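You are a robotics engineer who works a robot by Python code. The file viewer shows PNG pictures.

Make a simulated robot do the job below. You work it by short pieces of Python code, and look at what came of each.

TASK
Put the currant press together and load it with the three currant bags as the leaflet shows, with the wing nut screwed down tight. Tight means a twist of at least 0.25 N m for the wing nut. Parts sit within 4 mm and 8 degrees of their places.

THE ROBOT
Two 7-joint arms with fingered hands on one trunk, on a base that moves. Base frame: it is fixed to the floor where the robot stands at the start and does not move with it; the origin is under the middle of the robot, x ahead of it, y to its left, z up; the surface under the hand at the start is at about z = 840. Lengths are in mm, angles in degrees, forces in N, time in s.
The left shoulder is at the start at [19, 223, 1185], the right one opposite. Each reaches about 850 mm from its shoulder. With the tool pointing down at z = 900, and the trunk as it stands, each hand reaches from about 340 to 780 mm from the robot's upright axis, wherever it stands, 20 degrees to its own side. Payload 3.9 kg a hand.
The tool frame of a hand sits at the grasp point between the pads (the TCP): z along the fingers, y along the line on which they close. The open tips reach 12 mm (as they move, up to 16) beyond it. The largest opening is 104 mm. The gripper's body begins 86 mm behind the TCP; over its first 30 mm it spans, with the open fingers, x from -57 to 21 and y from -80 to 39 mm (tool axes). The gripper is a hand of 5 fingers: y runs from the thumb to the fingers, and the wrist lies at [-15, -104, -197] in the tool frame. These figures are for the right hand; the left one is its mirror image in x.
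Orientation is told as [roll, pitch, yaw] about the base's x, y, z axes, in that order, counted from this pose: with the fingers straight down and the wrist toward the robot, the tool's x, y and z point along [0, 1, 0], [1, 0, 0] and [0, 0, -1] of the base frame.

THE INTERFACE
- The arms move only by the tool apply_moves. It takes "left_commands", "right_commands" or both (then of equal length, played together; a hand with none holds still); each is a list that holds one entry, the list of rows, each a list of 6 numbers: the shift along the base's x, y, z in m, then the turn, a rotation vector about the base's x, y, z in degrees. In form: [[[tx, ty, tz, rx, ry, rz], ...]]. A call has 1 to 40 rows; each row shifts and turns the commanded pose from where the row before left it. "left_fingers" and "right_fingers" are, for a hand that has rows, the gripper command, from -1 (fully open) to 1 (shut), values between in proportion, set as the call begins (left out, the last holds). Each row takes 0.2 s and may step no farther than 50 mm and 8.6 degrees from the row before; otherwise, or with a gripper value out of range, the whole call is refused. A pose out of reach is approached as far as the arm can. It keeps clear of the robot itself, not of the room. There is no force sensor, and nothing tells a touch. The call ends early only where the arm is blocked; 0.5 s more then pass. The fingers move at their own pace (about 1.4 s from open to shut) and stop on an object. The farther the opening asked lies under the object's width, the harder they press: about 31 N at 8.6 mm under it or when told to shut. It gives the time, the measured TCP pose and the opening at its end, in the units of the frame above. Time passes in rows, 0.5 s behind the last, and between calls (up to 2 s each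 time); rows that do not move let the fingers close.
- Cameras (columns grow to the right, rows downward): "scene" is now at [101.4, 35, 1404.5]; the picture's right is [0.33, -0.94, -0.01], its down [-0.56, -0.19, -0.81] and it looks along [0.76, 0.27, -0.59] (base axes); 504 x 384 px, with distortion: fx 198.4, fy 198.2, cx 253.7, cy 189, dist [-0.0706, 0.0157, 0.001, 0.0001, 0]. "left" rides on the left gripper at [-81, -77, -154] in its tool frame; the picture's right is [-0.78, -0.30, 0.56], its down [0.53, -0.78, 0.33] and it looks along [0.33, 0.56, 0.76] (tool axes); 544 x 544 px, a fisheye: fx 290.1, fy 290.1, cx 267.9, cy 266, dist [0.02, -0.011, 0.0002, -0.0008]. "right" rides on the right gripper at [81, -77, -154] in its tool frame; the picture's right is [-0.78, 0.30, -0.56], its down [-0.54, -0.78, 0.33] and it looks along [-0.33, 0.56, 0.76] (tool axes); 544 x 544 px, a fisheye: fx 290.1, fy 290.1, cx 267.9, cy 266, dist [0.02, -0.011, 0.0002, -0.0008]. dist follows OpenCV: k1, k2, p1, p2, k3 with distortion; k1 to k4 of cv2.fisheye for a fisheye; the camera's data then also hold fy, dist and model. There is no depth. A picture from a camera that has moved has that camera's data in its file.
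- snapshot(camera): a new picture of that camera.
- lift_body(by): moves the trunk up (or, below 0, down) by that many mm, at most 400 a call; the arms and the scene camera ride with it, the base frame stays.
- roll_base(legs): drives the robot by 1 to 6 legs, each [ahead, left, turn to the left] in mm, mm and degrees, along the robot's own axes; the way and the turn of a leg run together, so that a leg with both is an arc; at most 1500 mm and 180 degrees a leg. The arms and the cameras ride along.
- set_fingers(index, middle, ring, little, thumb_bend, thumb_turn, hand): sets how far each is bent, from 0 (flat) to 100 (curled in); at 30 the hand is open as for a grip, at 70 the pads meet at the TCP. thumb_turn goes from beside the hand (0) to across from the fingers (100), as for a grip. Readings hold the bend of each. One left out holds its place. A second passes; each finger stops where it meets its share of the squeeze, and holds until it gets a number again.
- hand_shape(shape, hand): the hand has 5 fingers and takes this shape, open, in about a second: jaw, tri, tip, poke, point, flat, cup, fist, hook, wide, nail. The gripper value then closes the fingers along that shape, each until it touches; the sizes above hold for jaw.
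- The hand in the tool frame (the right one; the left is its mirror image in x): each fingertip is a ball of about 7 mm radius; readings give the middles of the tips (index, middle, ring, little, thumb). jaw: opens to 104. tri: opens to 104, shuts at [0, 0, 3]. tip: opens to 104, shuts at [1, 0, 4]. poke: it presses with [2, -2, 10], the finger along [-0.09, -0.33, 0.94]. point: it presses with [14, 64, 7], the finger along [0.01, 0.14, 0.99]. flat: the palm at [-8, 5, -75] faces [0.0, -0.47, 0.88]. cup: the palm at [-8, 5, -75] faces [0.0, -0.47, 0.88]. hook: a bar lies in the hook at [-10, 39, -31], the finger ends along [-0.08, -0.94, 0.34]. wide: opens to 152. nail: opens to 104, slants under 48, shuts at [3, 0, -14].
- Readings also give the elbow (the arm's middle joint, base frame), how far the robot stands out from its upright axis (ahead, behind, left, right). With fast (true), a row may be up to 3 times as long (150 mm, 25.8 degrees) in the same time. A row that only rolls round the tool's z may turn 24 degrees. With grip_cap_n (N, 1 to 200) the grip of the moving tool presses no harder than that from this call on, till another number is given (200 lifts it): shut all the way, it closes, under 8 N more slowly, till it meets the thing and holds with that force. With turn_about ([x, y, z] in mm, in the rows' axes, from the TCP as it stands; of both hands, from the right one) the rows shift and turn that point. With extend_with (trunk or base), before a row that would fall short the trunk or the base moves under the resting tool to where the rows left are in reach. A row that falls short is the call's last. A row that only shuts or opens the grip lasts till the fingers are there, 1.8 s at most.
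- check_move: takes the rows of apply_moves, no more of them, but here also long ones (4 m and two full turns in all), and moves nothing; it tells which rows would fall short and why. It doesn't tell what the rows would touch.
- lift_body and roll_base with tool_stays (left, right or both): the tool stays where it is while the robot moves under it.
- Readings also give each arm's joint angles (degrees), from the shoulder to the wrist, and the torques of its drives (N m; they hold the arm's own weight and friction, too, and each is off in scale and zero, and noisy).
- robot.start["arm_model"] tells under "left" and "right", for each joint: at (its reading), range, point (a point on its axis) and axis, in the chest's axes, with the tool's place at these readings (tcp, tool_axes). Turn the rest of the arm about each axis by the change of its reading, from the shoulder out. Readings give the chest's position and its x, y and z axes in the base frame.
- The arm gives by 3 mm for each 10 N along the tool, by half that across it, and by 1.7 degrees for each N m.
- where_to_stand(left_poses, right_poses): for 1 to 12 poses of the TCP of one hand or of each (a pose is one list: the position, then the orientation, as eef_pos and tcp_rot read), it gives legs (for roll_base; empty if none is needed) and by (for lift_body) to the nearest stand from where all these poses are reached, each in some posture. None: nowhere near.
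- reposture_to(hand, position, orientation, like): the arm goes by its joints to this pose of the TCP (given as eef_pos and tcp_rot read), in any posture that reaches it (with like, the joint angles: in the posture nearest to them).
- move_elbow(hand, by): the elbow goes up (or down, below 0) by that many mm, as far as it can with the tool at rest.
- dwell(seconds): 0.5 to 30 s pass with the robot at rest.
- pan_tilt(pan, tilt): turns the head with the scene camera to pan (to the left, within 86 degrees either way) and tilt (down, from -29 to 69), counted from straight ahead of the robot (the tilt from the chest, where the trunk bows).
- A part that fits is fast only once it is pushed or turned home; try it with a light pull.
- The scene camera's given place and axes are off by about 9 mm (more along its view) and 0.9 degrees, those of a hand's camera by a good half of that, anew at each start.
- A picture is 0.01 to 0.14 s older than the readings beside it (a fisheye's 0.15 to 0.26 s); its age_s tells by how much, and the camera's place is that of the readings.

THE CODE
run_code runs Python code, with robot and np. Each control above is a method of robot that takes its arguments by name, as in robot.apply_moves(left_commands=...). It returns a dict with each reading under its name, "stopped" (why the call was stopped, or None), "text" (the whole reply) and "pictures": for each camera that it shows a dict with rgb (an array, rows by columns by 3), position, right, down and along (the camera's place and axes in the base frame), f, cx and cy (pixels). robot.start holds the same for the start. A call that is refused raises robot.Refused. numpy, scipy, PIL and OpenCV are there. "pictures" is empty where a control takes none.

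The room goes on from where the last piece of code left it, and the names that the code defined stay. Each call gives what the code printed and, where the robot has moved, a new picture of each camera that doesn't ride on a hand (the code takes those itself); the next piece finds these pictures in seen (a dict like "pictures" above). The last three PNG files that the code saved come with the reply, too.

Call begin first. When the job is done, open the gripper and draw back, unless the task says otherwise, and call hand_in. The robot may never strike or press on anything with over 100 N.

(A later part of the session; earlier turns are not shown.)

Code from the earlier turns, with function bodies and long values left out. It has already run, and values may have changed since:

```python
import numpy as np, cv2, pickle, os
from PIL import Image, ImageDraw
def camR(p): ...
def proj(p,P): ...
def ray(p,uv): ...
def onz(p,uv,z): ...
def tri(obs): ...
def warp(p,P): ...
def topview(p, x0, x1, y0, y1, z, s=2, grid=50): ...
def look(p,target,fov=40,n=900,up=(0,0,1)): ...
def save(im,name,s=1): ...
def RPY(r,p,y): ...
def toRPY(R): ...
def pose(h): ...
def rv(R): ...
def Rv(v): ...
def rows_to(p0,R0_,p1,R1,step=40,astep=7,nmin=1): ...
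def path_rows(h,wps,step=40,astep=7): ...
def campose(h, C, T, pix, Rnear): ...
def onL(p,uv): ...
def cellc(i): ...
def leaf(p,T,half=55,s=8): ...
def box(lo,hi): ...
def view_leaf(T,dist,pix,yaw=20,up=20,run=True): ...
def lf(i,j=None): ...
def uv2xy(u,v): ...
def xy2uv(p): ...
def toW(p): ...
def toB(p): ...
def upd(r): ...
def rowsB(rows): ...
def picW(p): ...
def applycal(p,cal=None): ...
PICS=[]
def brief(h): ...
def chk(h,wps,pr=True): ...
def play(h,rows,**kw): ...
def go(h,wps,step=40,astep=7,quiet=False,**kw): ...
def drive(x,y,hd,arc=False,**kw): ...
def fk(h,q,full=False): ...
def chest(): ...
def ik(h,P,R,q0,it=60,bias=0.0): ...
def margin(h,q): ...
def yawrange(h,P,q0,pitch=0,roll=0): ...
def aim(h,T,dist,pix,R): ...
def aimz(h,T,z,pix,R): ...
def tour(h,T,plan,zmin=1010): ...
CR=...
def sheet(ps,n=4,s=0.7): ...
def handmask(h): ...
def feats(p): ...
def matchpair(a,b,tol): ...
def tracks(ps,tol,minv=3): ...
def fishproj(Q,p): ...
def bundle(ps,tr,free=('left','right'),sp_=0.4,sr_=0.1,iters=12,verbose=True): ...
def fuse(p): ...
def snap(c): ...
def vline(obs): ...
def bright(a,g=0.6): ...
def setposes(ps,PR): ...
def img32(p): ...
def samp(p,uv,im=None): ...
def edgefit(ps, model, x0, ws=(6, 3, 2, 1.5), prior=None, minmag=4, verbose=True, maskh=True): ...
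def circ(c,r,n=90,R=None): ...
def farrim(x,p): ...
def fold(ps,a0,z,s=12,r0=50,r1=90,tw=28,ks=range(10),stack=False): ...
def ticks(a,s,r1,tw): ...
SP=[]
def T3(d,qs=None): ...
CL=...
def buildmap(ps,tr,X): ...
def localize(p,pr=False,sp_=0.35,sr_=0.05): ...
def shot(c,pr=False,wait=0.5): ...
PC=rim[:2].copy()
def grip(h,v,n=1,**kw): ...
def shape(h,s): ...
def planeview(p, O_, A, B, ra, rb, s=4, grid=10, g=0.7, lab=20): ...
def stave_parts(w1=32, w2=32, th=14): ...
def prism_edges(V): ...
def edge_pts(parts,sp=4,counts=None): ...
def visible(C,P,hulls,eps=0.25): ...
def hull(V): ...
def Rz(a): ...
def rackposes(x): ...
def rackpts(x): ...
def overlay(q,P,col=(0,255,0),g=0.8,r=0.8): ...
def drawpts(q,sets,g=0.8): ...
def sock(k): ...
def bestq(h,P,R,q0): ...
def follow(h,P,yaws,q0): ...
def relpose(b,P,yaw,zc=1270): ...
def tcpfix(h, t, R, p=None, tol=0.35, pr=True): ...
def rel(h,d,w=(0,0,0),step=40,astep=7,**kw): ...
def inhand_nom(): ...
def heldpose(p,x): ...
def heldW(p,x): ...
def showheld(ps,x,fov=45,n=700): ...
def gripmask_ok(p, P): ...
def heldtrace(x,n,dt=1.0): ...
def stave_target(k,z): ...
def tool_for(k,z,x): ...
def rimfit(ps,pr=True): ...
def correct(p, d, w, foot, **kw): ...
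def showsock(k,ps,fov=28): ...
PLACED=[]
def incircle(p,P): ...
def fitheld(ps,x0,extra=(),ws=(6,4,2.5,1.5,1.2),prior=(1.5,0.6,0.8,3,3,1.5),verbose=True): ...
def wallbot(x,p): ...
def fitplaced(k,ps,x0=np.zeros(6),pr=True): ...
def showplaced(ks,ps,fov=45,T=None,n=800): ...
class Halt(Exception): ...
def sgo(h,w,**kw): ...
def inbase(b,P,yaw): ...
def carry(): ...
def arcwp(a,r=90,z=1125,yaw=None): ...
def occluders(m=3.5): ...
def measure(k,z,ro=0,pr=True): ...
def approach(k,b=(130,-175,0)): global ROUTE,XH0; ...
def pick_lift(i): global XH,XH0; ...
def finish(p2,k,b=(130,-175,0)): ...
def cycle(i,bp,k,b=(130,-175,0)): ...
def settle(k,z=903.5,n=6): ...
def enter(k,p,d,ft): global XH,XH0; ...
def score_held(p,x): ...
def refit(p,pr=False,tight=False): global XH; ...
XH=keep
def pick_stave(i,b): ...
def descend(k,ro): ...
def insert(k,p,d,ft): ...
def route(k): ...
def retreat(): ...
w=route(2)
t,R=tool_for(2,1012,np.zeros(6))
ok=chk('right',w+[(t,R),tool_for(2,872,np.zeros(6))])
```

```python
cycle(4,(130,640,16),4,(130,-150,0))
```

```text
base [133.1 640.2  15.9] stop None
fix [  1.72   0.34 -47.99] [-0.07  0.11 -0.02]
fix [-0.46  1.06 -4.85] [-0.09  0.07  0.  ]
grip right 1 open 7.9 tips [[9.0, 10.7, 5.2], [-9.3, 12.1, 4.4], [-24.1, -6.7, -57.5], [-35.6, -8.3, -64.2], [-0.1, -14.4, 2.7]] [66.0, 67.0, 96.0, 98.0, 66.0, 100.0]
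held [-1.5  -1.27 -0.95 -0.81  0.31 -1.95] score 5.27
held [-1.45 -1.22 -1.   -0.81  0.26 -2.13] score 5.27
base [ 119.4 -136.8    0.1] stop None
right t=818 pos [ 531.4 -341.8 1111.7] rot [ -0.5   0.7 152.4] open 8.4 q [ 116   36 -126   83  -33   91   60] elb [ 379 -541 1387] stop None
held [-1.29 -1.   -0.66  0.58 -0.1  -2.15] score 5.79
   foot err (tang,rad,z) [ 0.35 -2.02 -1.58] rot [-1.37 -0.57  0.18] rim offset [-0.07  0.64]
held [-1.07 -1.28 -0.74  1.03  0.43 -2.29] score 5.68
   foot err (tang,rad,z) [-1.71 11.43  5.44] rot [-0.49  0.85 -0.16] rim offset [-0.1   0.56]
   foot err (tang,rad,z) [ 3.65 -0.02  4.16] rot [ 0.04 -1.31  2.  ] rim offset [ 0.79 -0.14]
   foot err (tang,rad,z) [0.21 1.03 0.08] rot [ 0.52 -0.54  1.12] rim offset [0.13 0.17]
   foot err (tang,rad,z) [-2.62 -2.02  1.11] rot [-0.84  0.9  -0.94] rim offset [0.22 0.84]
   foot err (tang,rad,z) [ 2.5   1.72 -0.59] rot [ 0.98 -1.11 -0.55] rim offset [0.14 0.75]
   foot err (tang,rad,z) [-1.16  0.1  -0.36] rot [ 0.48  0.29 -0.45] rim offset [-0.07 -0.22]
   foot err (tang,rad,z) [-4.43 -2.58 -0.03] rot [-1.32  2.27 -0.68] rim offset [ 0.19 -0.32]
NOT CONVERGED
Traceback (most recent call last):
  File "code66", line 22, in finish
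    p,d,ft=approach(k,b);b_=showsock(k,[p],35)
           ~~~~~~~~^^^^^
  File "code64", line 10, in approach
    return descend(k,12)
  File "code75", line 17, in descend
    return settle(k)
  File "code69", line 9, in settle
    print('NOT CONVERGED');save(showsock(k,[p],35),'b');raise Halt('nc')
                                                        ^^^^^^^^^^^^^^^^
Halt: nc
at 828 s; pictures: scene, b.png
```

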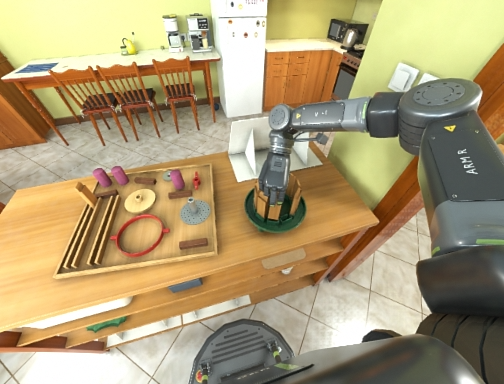

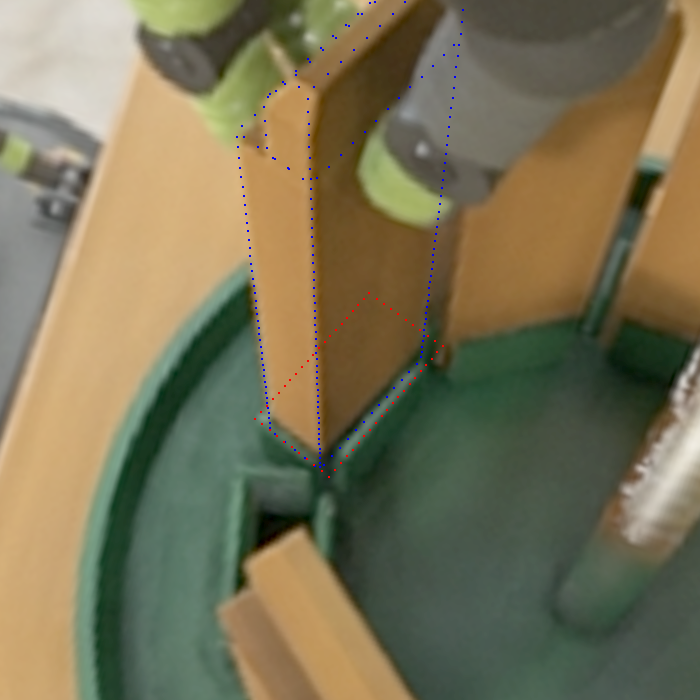

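```python
def hueimg(p,lw=0.3):
    f=cv2.GaussianBlur(p['rgb'].astype(np.float32),(0,0),0.6);L=f.mean(2)
    hue=200*(f[...,0]-f[...,1])/(f[...,0]+f[...,1]+20)
    wood=1/(1+np.exp(-(hue-0)/6))
    q=dict(p);q['f32']=np.dstack([np.clip(hue,-25,40),lw*L*wood*1.5,0*L]).astype(np.float32);return q
_refit=refit
def refit(p,pr=False,tight=False):
    t,R=heldW(p,XH)
    return _refit(hueimg(p) if (t[2]<960 and np.linalg.norm(t[:2]-PC)<110) else p,pr,tight)
k=4
for q in PICS[-6:]:
    refit(q);print(q['id'],np.round(heldpose(q,XH)[0],1),XH[3:])
save(showsock(k,[PICS[-1]],30),'a')
```

```text
216 [ -1.9  -3.1 100.8] [ 0.9 -0.8 -5.9]
217 [ -2.   -3.2 100.8] [ 1.  -0.8 -5.9]
218 [ -2.1  -2.5 100.9] [ 0.6 -1.1 -4.5]
219 [ -1.9  -2.6 100.9] [ 0.7 -1.  -4.7]
220 [ -1.7  -2.3 101. ] [ 0.6 -0.4 -3.5]
221 [ -1.2  -2.1 100.9] [ 0.6  0.2 -2.3]
at 828 s; pictures: a.png
```

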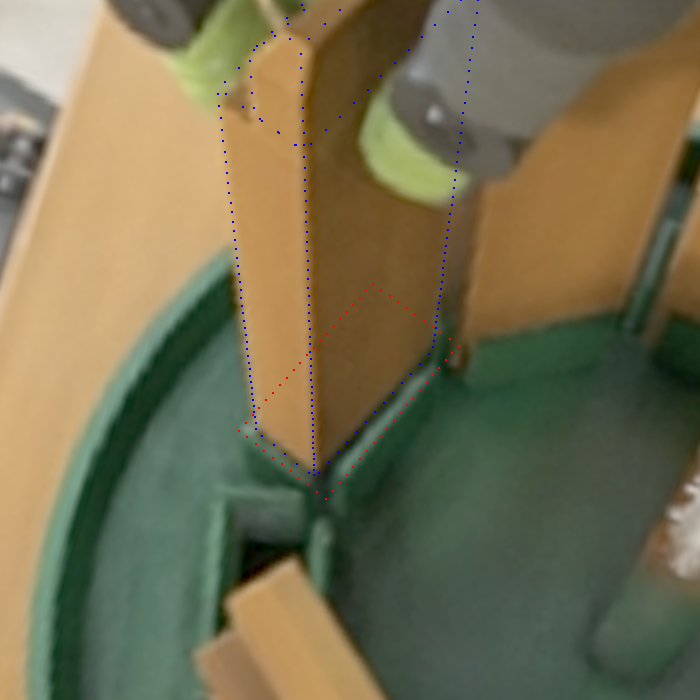

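```python
p,d,ft=settle(k);b_=showsock(k,[p],35)
p,x=insert(k,p,d,ft);c=showplaced(PLACED,[p],52,n=700)
save(np.hstack([b_,c]),'a',1);retreat()
```

```text
foot err (tang,rad,z) [1.01 0.51 0.76] rot [ 0.16 -0.76  1.5 ] rim offset [-0.3  -0.17]
   foot err (tang,rad,z) [ 1.21  0.27 -0.44] rot [-0.03  0.06 -0.09] rim offset [ 0.05 -0.42]
   foot err (tang,rad,z) [-0.21  0.68  0.54] rot [ 0.02 -0.18  0.83] rim offset [-0.12 -0.07]
slip 2.0 foot z 890.4 rot change [2.1 2.1 2.4]
foot z 874.1 tcp z 975.3
grip right 0.42 open 28.3 tips [[8.1, 21.8, 4.1], [-8.5, 21.9, 3.9], [-24.2, -6.4, -56.5], [-35.8, -8.7, -63.6], [0.3, -22.7, 2.5]] [58.0, 58.0, 95.0, 97.0, 60.0, 100.0]
fit [-0.16 -0.1  -2.79  0.02 -0.06  0.6 ] n 109 med 0.14 inl 0.93
at 842 s; pictures: scene, a.png
```

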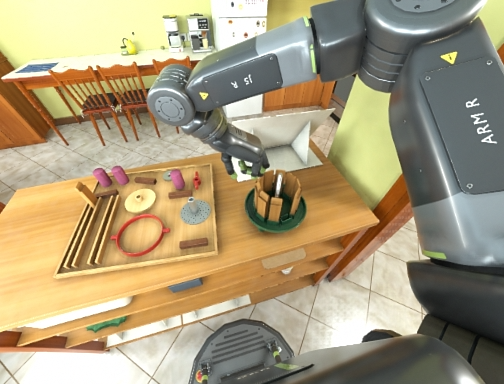

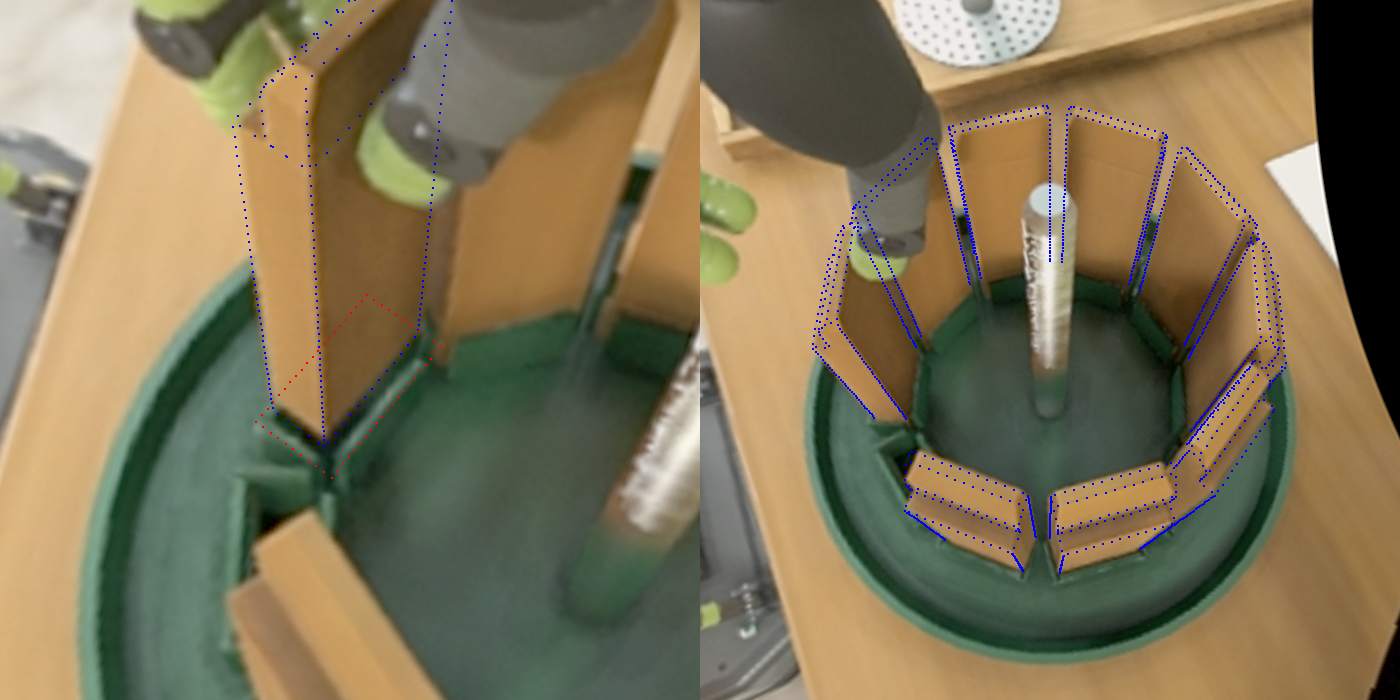

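```python
k=5
p1,p2=pick_stave(9,(130,700,16))
p,d,ft=approach(k,(135,-150,0));save(showsock(k,[p],35),'a',1.2)
```

```text
base [129.7 700.5  16.9] stop None
fix [ -2.53   2.08 -50.58] [ 0.17  0.26 -0.  ]
fix [ 0.91 -1.09 -2.39] [-0.3   0.16 -0.04]
grip right 1 open 10.8 tips [[9.1, 10.6, 4.5], [-8.7, 12.2, 3.6], [-24.2, -6.4, -56.5], [-36.0, -7.9, -62.0], [-0.1, -16.1, 3.7]] [66.0, 66.0, 95.0, 96.0, 65.0, 100.0]
held [-1.33 -1.09 -1.21 -0.3   0.62  2.29] score 5.42
held [-1.32 -1.12 -1.2  -0.32  0.61  2.31] score 5.43
base [ 131.5 -148.     0. ] stop None
right t=872 pos [ 526.  -392.4 1113.3] rot [  -0.8    0.5 -167.4] open 11.3 q [ 122   32 -132   88  -44  102   26] elb [ 389 -531 1410] stop None
held [-1.24 -0.98 -1.3   0.59 -0.5   2.  ] score 5.99
   foot err (tang,rad,z) [ 2.32 -1.12  0.98] rot [-1.13 -1.2   0.38] rim offset [-0.26  0.43]
held [-0.94 -0.9  -1.29  0.7  -0.71  2.75] score 6.05
   foot err (tang,rad,z) [-1.83  0.85 -0.63] rot [-0.14 -0.19 -0.9 ] rim offset [0.28 0.24]
fit [-1.17 -0.99 -1.3  -1.01 -0.35  2.66] n 90 med 0.29 inl 0.8
   foot err (tang,rad,z) [-0.62 15.25  3.09] rot [1.73 0.38 0.27] rim offset [-0.24  0.06]
   foot err (tang,rad,z) [-0.67 -1.01  4.33] rot [-0.11  0.76  0.26] rim offset [0.46 0.19]
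   foot err (tang,rad,z) [-2.74 -0.61  0.63] rot [-0.32  0.92 -0.13] rim offset [-0.55  0.32]
   foot err (tang,rad,z) [ 0.71 -1.56 -0.91] rot [-0.49 -0.39 -0.14] rim offset [-0.49  0.09]
   foot err (tang,rad,z) [ 0.25 -0.68 -0.12] rot [-0.26  0.09  0.37] rim offset [ 0.37 -0.18]
at 882 s; pictures: scene, a.png
```

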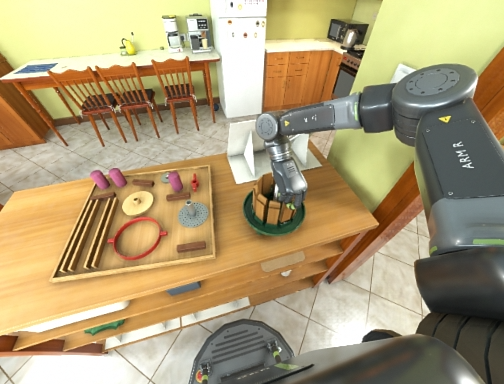

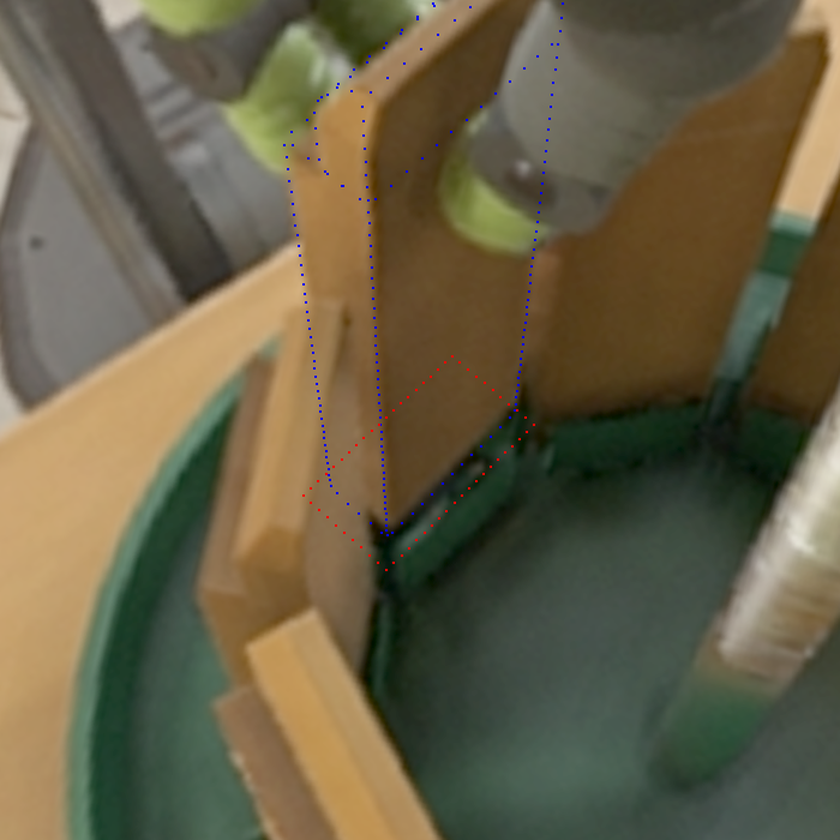

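```python
p,x=insert(k,p,d,ft)
sgo('right',[(np.r_[pose('right')[0][:2],1085],None)])
VP=[]
for t,y in [((530,-340,1085),-150),((520,-230,1040),-100),((470,-330,1060),-70),((520,-470,1075),-15)]:
    sgo('right',[(np.array(t,float),RPY(0,0,y))]);VP.append(shot('right'))
for kk in range(10): print(kk,end=' ');fitplaced(kk,VP)
save(np.vstack([showplaced(PLACED,VP[:2],55),showplaced(PLACED,VP[2:],55)]),'a')
```

```text
slip 1.5 foot z 892.3 rot change [ 1.1  0.8 -1.1]
foot z 875.6 tcp z 975.8
grip right 0.42 open 30.2 tips [[8.3, 22.4, 4.1], [-9.7, 22.0, 5.5], [-25.2, -7.7, -55.6], [-36.8, -7.2, -63.0], [0.8, -23.5, 2.6]] [58.0, 59.0, 96.0, 97.0, 59.0, 100.0]
fit [ 0.25 -0.33 -1.32 -0.56  0.15 -0.01] n 50 med 0.24 inl 0.92
0 fit [-0.42 -1.59 -0.54 -0.21 -0.1  -0.1 ] n 343 med 0.25 inl 0.85
1 fit [-1.08 -0.53 -0.75 -0.13  0.51  0.36] n 406 med 0.31 inl 0.88
2 fit [-0.16 -0.76 -0.29 -0.35 -0.23  0.37] n 485 med 0.28 inl 0.94
3 fit [-0.02  0.21 -1.56 -0.01 -0.13 -0.42] n 505 med 0.25 inl 0.88
4 fit [-0.13  0.06 -0.87 -0.5  -0.04 -0.12] n 461 med 0.29 inl 0.87
5 fit [-0.04 -0.41  0.91 -0.43  0.24  0.18] n 376 med 0.23 inl 0.87
6 fit [ 0.32 -0.46 -0.03 -0.11  0.04 -1.11] n 362 med 0.24 inl 0.88
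7 fit [ 0.96 -1.07 -0.07 -0.18  0.15 -1.59] n 286 med 0.43 inl 0.81
8 fit [ 0.41 -1.11  3.04  0.63  0.02  0.5 ] n 341 med 0.26 inl 0.85
9 fit [-0.32 -0.47  3.04  0.82 -0.06 -0.2 ] n 288 med 0.22 inl 0.86
at 898 s; pictures: scene, a.png
```

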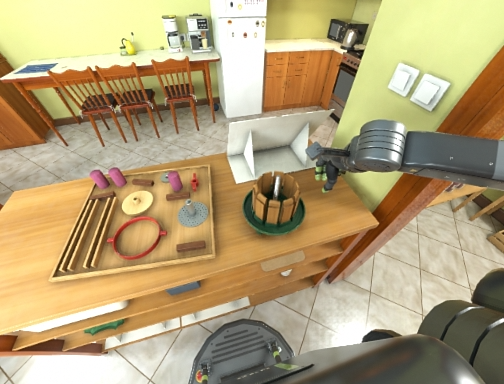

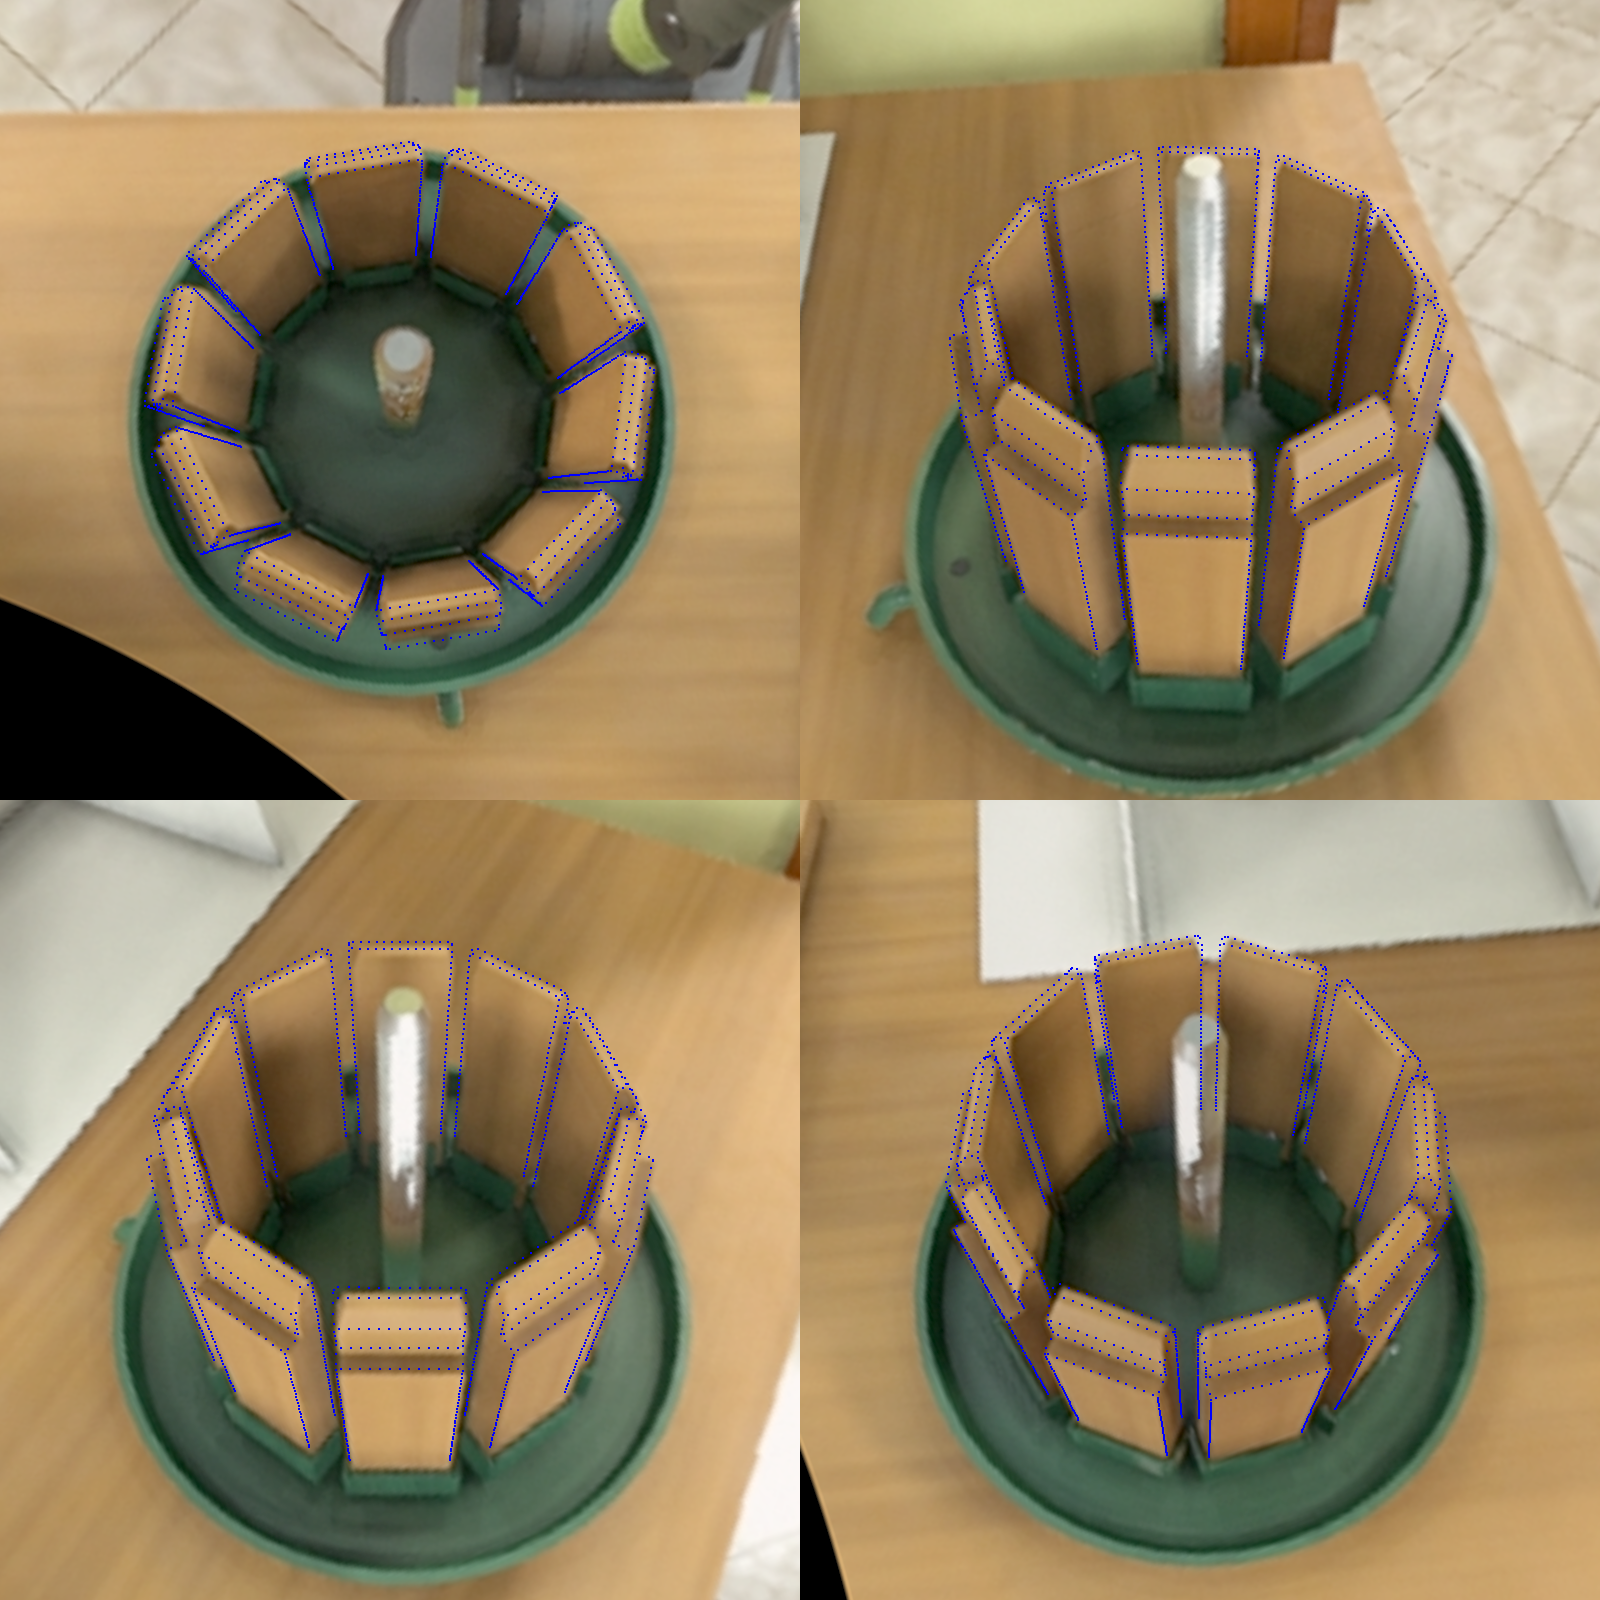

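```python
TV=CR+CL+SP[5:7]+[SP[0]]
def stackview(ps,c,h,z,s=4,grid=10,g=0.85):
    ims=[]
    a=np.arange(int(2*h*s))/s-h;U,V=np.meshgrid(a,a);P=np.stack([c[0]-V,c[1]-U,0*U+z],-1)
    for p in ps:
        uv=proj(p,P).astype(np.float32);m=cv2.remap(handmask(p['cam']),uv[...,0],uv[...,1],cv2.INTER_NEAREST)>0
        w=warp(p,P).astype(np.float32);w[~m]=np.nan
        if m.mean()>0.3: ims.append(w*100/np.nanmean(w))
    im=np.nan_to_num(np.nanmedian(ims,0))*1.3;im=Image.fromarray(np.clip(im,0,255).astype(np.uint8));d=ImageDraw.Draw(im)
    for x in range(int(np.ceil((c[0]-h)/grid)*grid),int(c[0]+h),grid):
        if x%20==0:d.text((0,(c[0]+h-x)*s-5),str(x),fill=(0,0,255))
        for y in range(int(np.ceil((c[1]-h)/grid)*grid),int(c[1]+h),grid):
            u,v=(c[1]+h-y)*s,(c[0]+h-x)*s;d.point([(u,v),(u+1,v),(u,v+1),(u+1,v+1)],fill=(0,0,255))
    for y in range(int(np.ceil((c[1]-h)/20)*20),int(c[1]+h),20):d.text(((c[1]+h-y)*s-8,0),str(y),fill=(0,0,255))
    return im
import warnings;warnings.filterwarnings('ignore')
save(sheet([stackview(TV,(620,108),110,z,4) for z in(860,864)],2),'a')
save(sheet([bright(look(p,(620,108,855),42,800)['rgb'],0.8) for p in (SP[5],CR[1],CR[7],CL[4])],2),'b')
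```

```text
at 898 s; pictures: a.png, b.png
```

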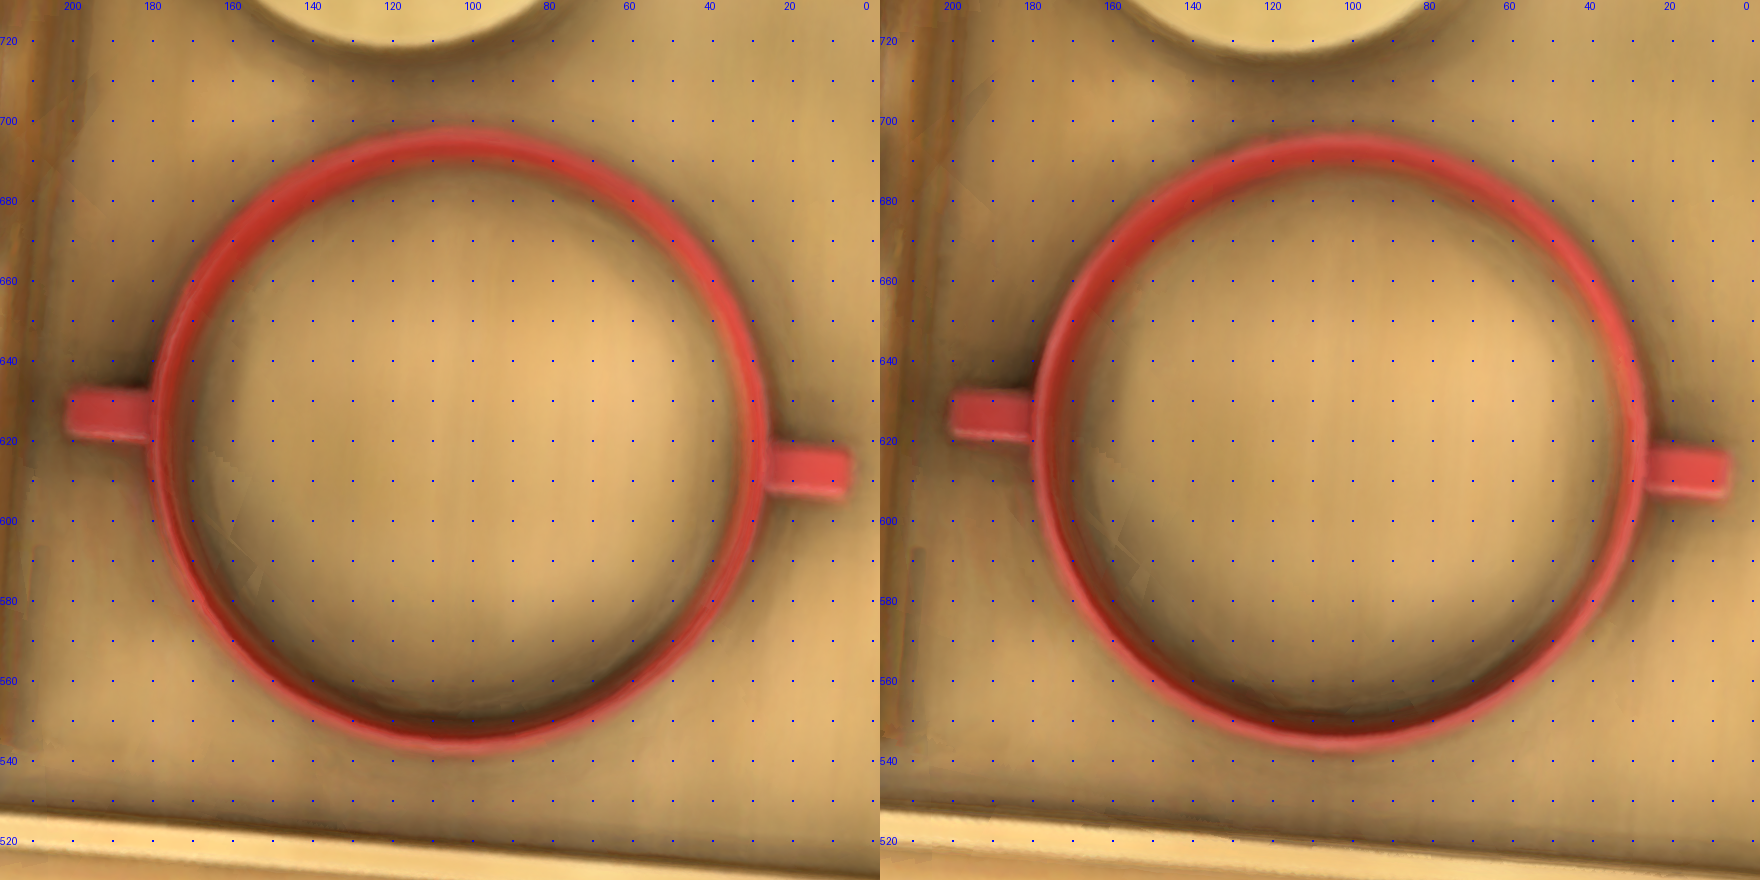

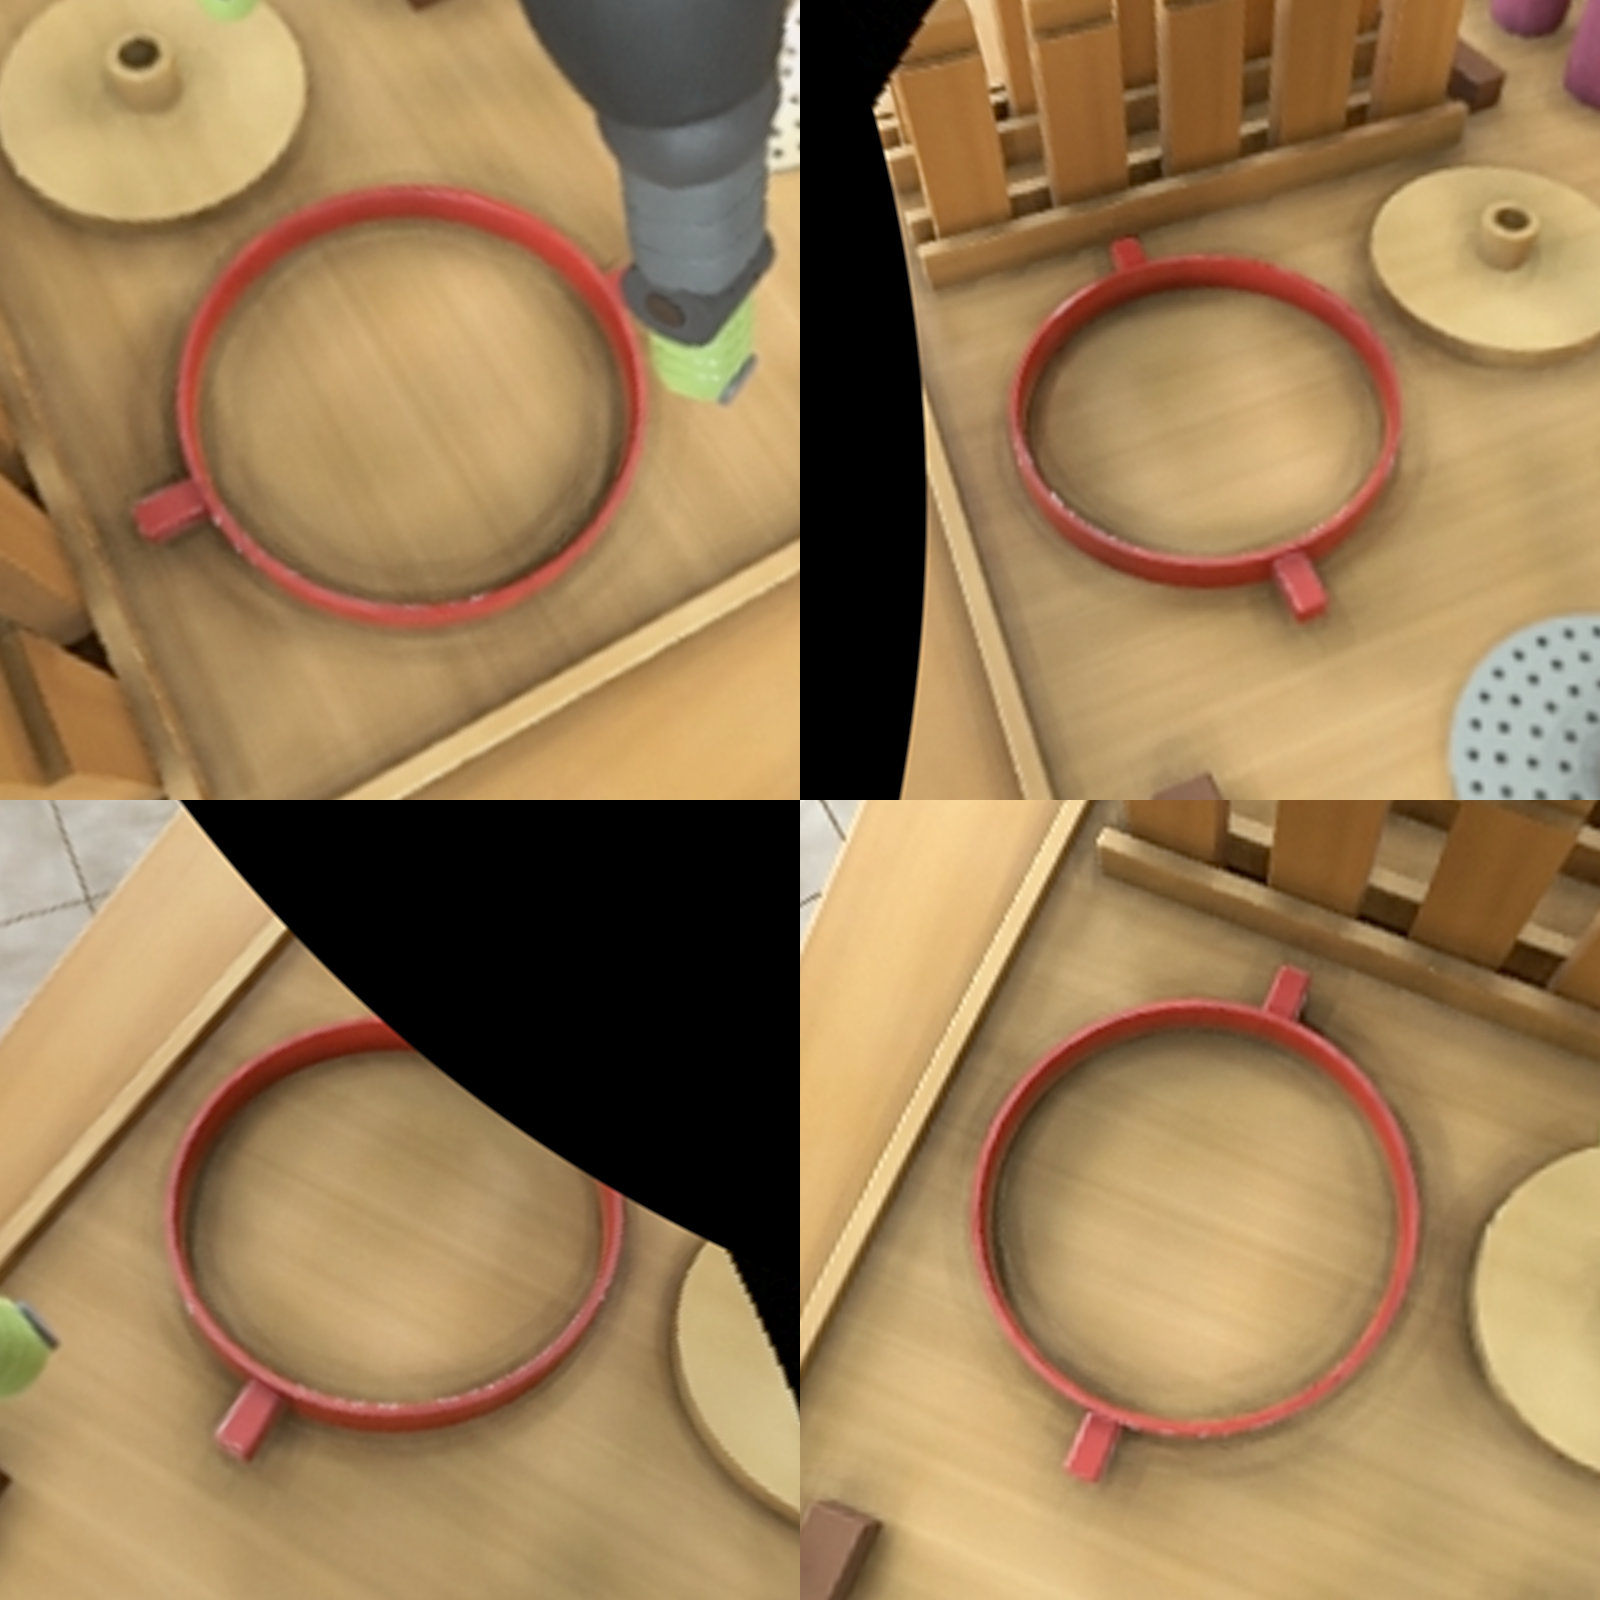

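```python
def withimg(p,fn):
    q=dict(p);f=cv2.GaussianBlur(p['rgb'].astype(np.float32),(0,0),0.6);c=fn(f).astype(np.float32);q['f32']=np.dstack([c,0*c,0*c]) if c.ndim==2 else c;return q
red=lambda f:(f[...,0]-2*f[...,1]+f[...,2])*0.8
def ringsil(C,t,R,ri,ro,h,n=120,skip=None):
    # silhouette of a tube (bottom centre t, axis R[:,2]) seen from above at C
    c=(C-t)@R;a=np.linspace(0,2*np.pi,n,endpoint=False);u=np.c_[np.cos(a),np.sin(a),0*a];T=np.c_[-np.sin(a),np.cos(a),0*a];s=u@c
    return u,T,s
def hoopmodel(pose_fn,dims_fn,ref):
    cache={}
    def mdl(x,p):
        t,R=pose_fn(x);ri,ro,h,l,w,z0,z1=dims_fn(x)
        if p['id'] not in cache:
            t0,R0_=pose_fn(ref);c=(p['position']-t0)@R0_;a=np.linspace(0,2*np.pi,120,endpoint=False);a=a[np.abs(np.sin(a))>0.15]
            u=np.c_[np.cos(a),np.sin(a),0*a];cache[p['id']]=(u,np.c_[-np.sin(a),np.cos(a),0*a],u@c,c)
        u,T,s,c=cache[p['id']];Z=np.array([0,0,1.])
        P=[u*ro+Z*(h*(s<77))[:,None],u*ri+Z*(h*(s>73))[:,None]];TT=[T,T]
        for sg in(-1,1):
            for sy in(-1,1):
                xs=np.linspace(81,l-2,6)*sg;P.append(np.c_[xs,0*xs+sy*w/2,0*xs+(z0 if sy*c[1]>6 else z1)]);TT.append(np.tile([1.,0,0],(6,1)))
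            ys=np.linspace(-4,4,4);P.append(np.c_[0*ys+sg*l,ys,0*ys+(z0 if sg*c[0]>97 else z1)]);TT.append(np.tile([0,1.,0],(4,1)))
        return t+np.vstack(P)@R.T,np.vstack(TT)@R.T
    return mdl
x0=np.array([619.7,103.5,848,85.6,73.5,77,16,97,12,2,14])
HP=[withimg(p,red) for p in TV]
xh_=edgefit(HP,hoopmodel(lambda x:(x[:3],Rz(x[3])),lambda x:x[4:],x0),x0,ws=(3,2,1.2),minmag=6)
```

```text
fit [619.46 103.23 850.02  85.45  73.18  76.51  15.88  97.49  11.38   3.42  12.16] n 4263 med 0.24 inl 0.94
at 898 s; pictures: none, as the robot has not moved
```

```python
HC=xh_[:2].copy();HA=85.45
sgo('right',[((520,-380,1135),RPY(0,0,-15))])
drive(110,100,0)
shape('right','tip');shape('left','tip')
grip('right',0.45,grip_cap_n=6);grip('left',0.45,grip_cap_n=6)
def lugpose(h,c,z,ang,roll=17,r=88.5):
    sg=1 if h=='left' else -1;R=Rz(ang-90)@RPY(-sg*roll,0,0)
    tipc=np.r_[c,z]+sg*r*Rz(ang)[:,0]
    return tipc-R@np.array([-sg*0.7,0,3.5]),R
def go2(tl,tr_,step=30,astep=6,check=True,**kw):
    pl,pr_=pose('left'),pose('right')
    n=max(len(rows_to(*pl,*tl,step,astep)),len(rows_to(*pr_,*tr_,step,astep)))
    L=rows_to(*pl,*tl,1e9,1e9,n);R=rows_to(*pr_,*tr_,1e9,1e9,n)
    return play2(L,R,check,**kw)
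def play2(L,R,check=True,**kw):
    if check:
        r=robot.check_move(left_commands=[rowsB(L)],right_commands=[rowsB(R)])
        if 'every row' not in r['text'].split('\n')[0] or 'fall short' in r['text']: print(r['text']);raise Halt('reach')
    r=upd(robot.apply_moves(left_commands=[rowsB(L)],right_commands=[rowsB(R)],**kw))
    if r['stopped']: brief('left');brief('right');raise Halt(r['stopped'])
    return r
tl=lugpose('left',HC,1000,HA);tr_=lugpose('right',HC,1000,HA)
go2((tl[0]+[0,60,100],tl[1]),(tr_[0]+[0,-60,100],tr_[1]));go2(tl,tr_)
go2(lugpose('left',HC,900,HA),lugpose('right',HC,900,HA))
brief('left');brief('right')
l=shot('left',True);r=shot('right',True,0)
def hooppts(t,R):
    P=[circ([0,0,z],rr,120)[0] for z,rr in((16.5,76.5),(16.5,73.2),(0,76.5))]
    for sg in(-1,1):
        P.append(np.array([[sg*x,y,13] for x in np.linspace(77,97.5,10) for y in(-6,6)]+[[sg*97.5,y,z] for y in np.linspace(-6,6,6) for z in(3,13)]))
    return t+np.vstack(P)@R.T
def showtips(p,T,sets=(),fov=50,n=800):
    q=look(p,T,fov,n);return drawpts(q,list(sets)+[(p['tv']+p['tips']@p['Rv'].T,(255,0,255))])
HPt=hooppts(np.r_[HC,849.5],Rz(HA))
save(sheet([showtips(l,np.r_[HC,870]+[6,80,0],[(HPt,(0,0,255))]),showtips(r,np.r_[HC,870]-[6,80,0],[(HPt,(0,0,255))])],2),'a')
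```

```text
base [113.1 102.5   0. ] stop None
tip 90.8 [[0.8, 58.1, 2.0], [-8.4, -3.8, -44.2], [-25.5, -7.9, -54.5], [-34.6, -8.3, -61.3], [0.0, -58.1, 1.3]] [31.0, 91.0, 95.0, 96.0, 35.0, 98.0]
tip 94.4 [[-0.7, 48.7, 4.7], [9.5, -4.1, -48.4], [25.6, -7.3, -55.7], [35.4, -9.8, -63.0], [-3.0, -55.7, 2.9]] [34.0, 93.0, 96.0, 97.0, 34.0, 98.0]
grip right 0.45 open 26.1 tips [[-0.2, 21.4, 4.1], [-8.1, -4.0, -47.7], [-25.5, -7.9, -54.5], [-36.2, -7.8, -61.1], [0.0, -22.8, 3.1]] [59.0, 93.0, 95.0, 96.0, 60.0, 100.0]
grip left 0.45 open 27.8 tips [[0.1, 21.1, 4.6], [8.8, -3.9, -47.1], [24.7, -7.5, -56.4], [36.5, -7.9, -61.8], [0.3, -22.0, 2.7]] [58.0, 93.0, 95.0, 96.0, 60.0, 100.0]
left t=915 pos [625.7 193.  903.9] rot [-17.2   0.1  -4.5] open 27.9 q [ 45  35 -60  97  35 -58  58] elb [ 321  498 1080] stop None
right t=915 pos [612.5  13.2 901.4] rot [17.1  0.1 -4.4] open 26.4 q [  84   35 -117  102 -149   46  -70] elb [ 398 -293 1236] stop None
loc n 54 near 5 [ 0.03  0.17  0.04  0.01 -0.12  0.05] tcp [626.06 193.1  904.57] [-17.19  -0.09  -4.4 ]
loc n 75 near 8 [ 0.09  0.06  0.12  0.02 -0.07  0.07] tcp [612.45  13.01 901.66] [17.    0.12 -4.35]
at 916 s; pictures: scene, a.png
```

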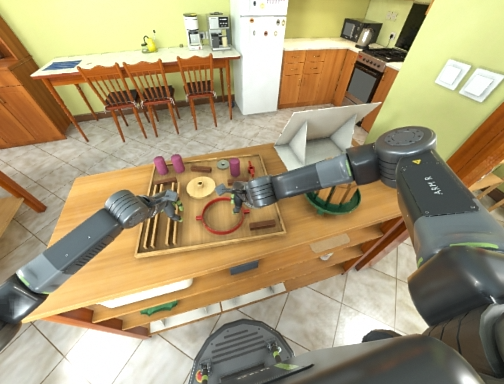

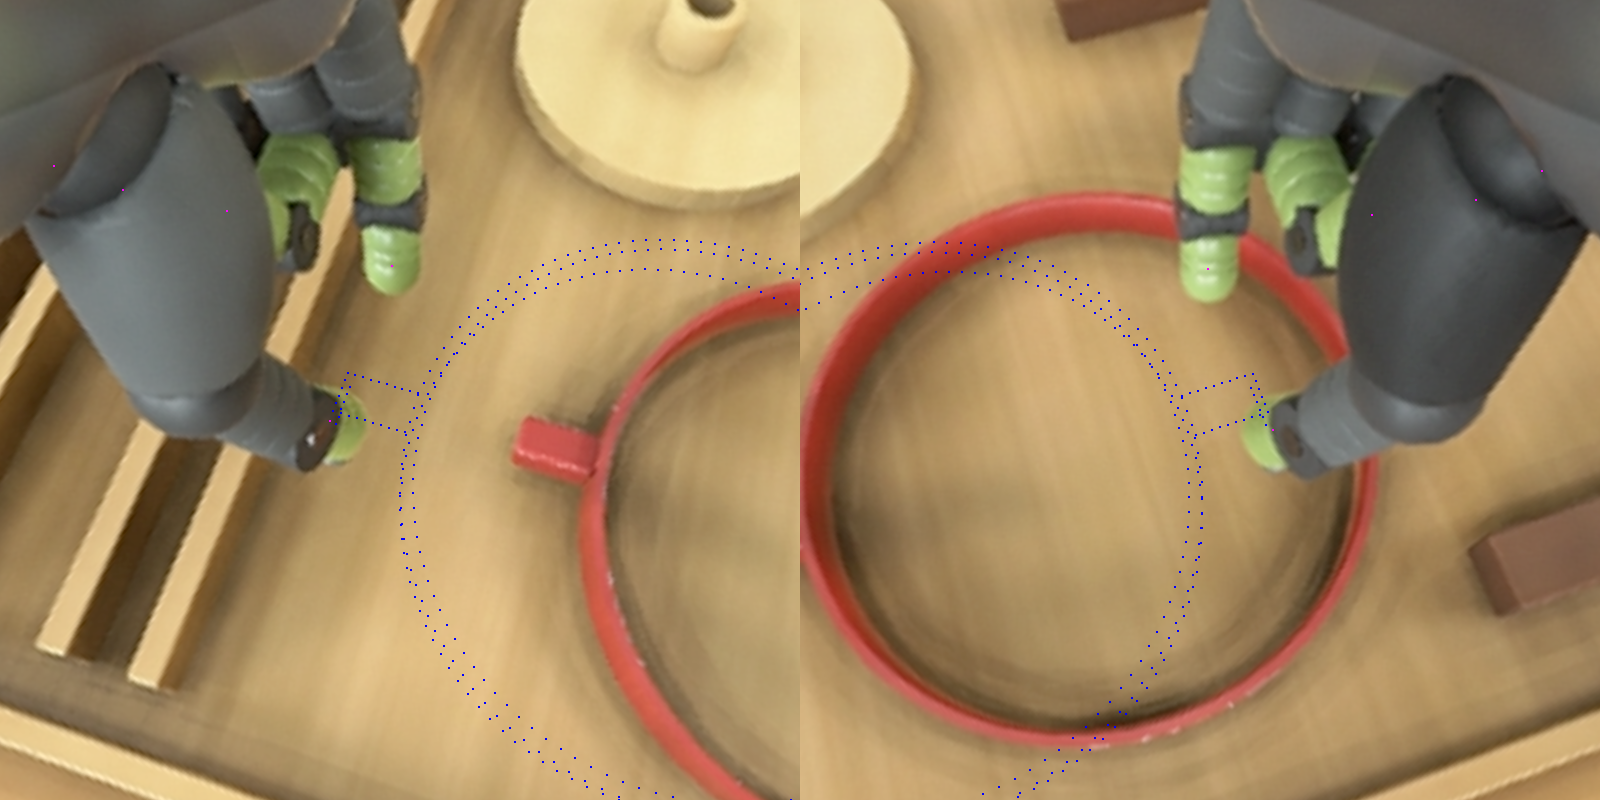

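```python
rp=[p for p in PICS if p['cam']=='right' and p['base'][1]>300 and p['tcp'][2]>1090]
print([(p['id'],np.round(p['tcp']).tolist()) for p in rp])
ims=[topview(p,480,880,-120,330,864,1.2) for p in [SP[0]]+rp[-5:]+[l,r]]
save(sheet(ims,4),'a',0.85)
```

```text
[(66, [573.0, 235.0, 1113.0]), (105, [624.0, 231.0, 1116.0]), (123, [574.0, 307.0, 1112.0]), (135, [630.0, 300.0, 1112.0]), (151, [680.0, 227.0, 1112.0]), (152, [680.0, 227.0, 1142.0]), (153, [679.0, 227.0, 1112.0]), (154, [639.0, 227.0, 1113.0]), (155, [679.0, 225.0, 1113.0]), (156, [679.0, 225.0, 1113.0]), (157, [679.0, 225.0, 1113.0]), (158, [679.0, 225.0, 1113.0]), (159, [679.0, 227.0, 1141.0]), (160, [681.0, 225.0, 1112.0]), (161, [640.0, 227.0, 1114.0]), (162, [681.0, 228.0, 1112.0]), (163, [680.0, 228.0, 1112.0]), (164, [680.0, 228.0, 1112.0]), (165, [681.0, 228.0, 1112.0]), (177, [684.0, 298.0, 1113.0]), (189, [737.0, 223.0, 1113.0]), (200, [743.0, 294.0, 1114.0]), (213, [789.0, 217.0, 1113.0]), (231, [794.0, 287.0, 1111.0])]
at 916 s; pictures: a.png
```

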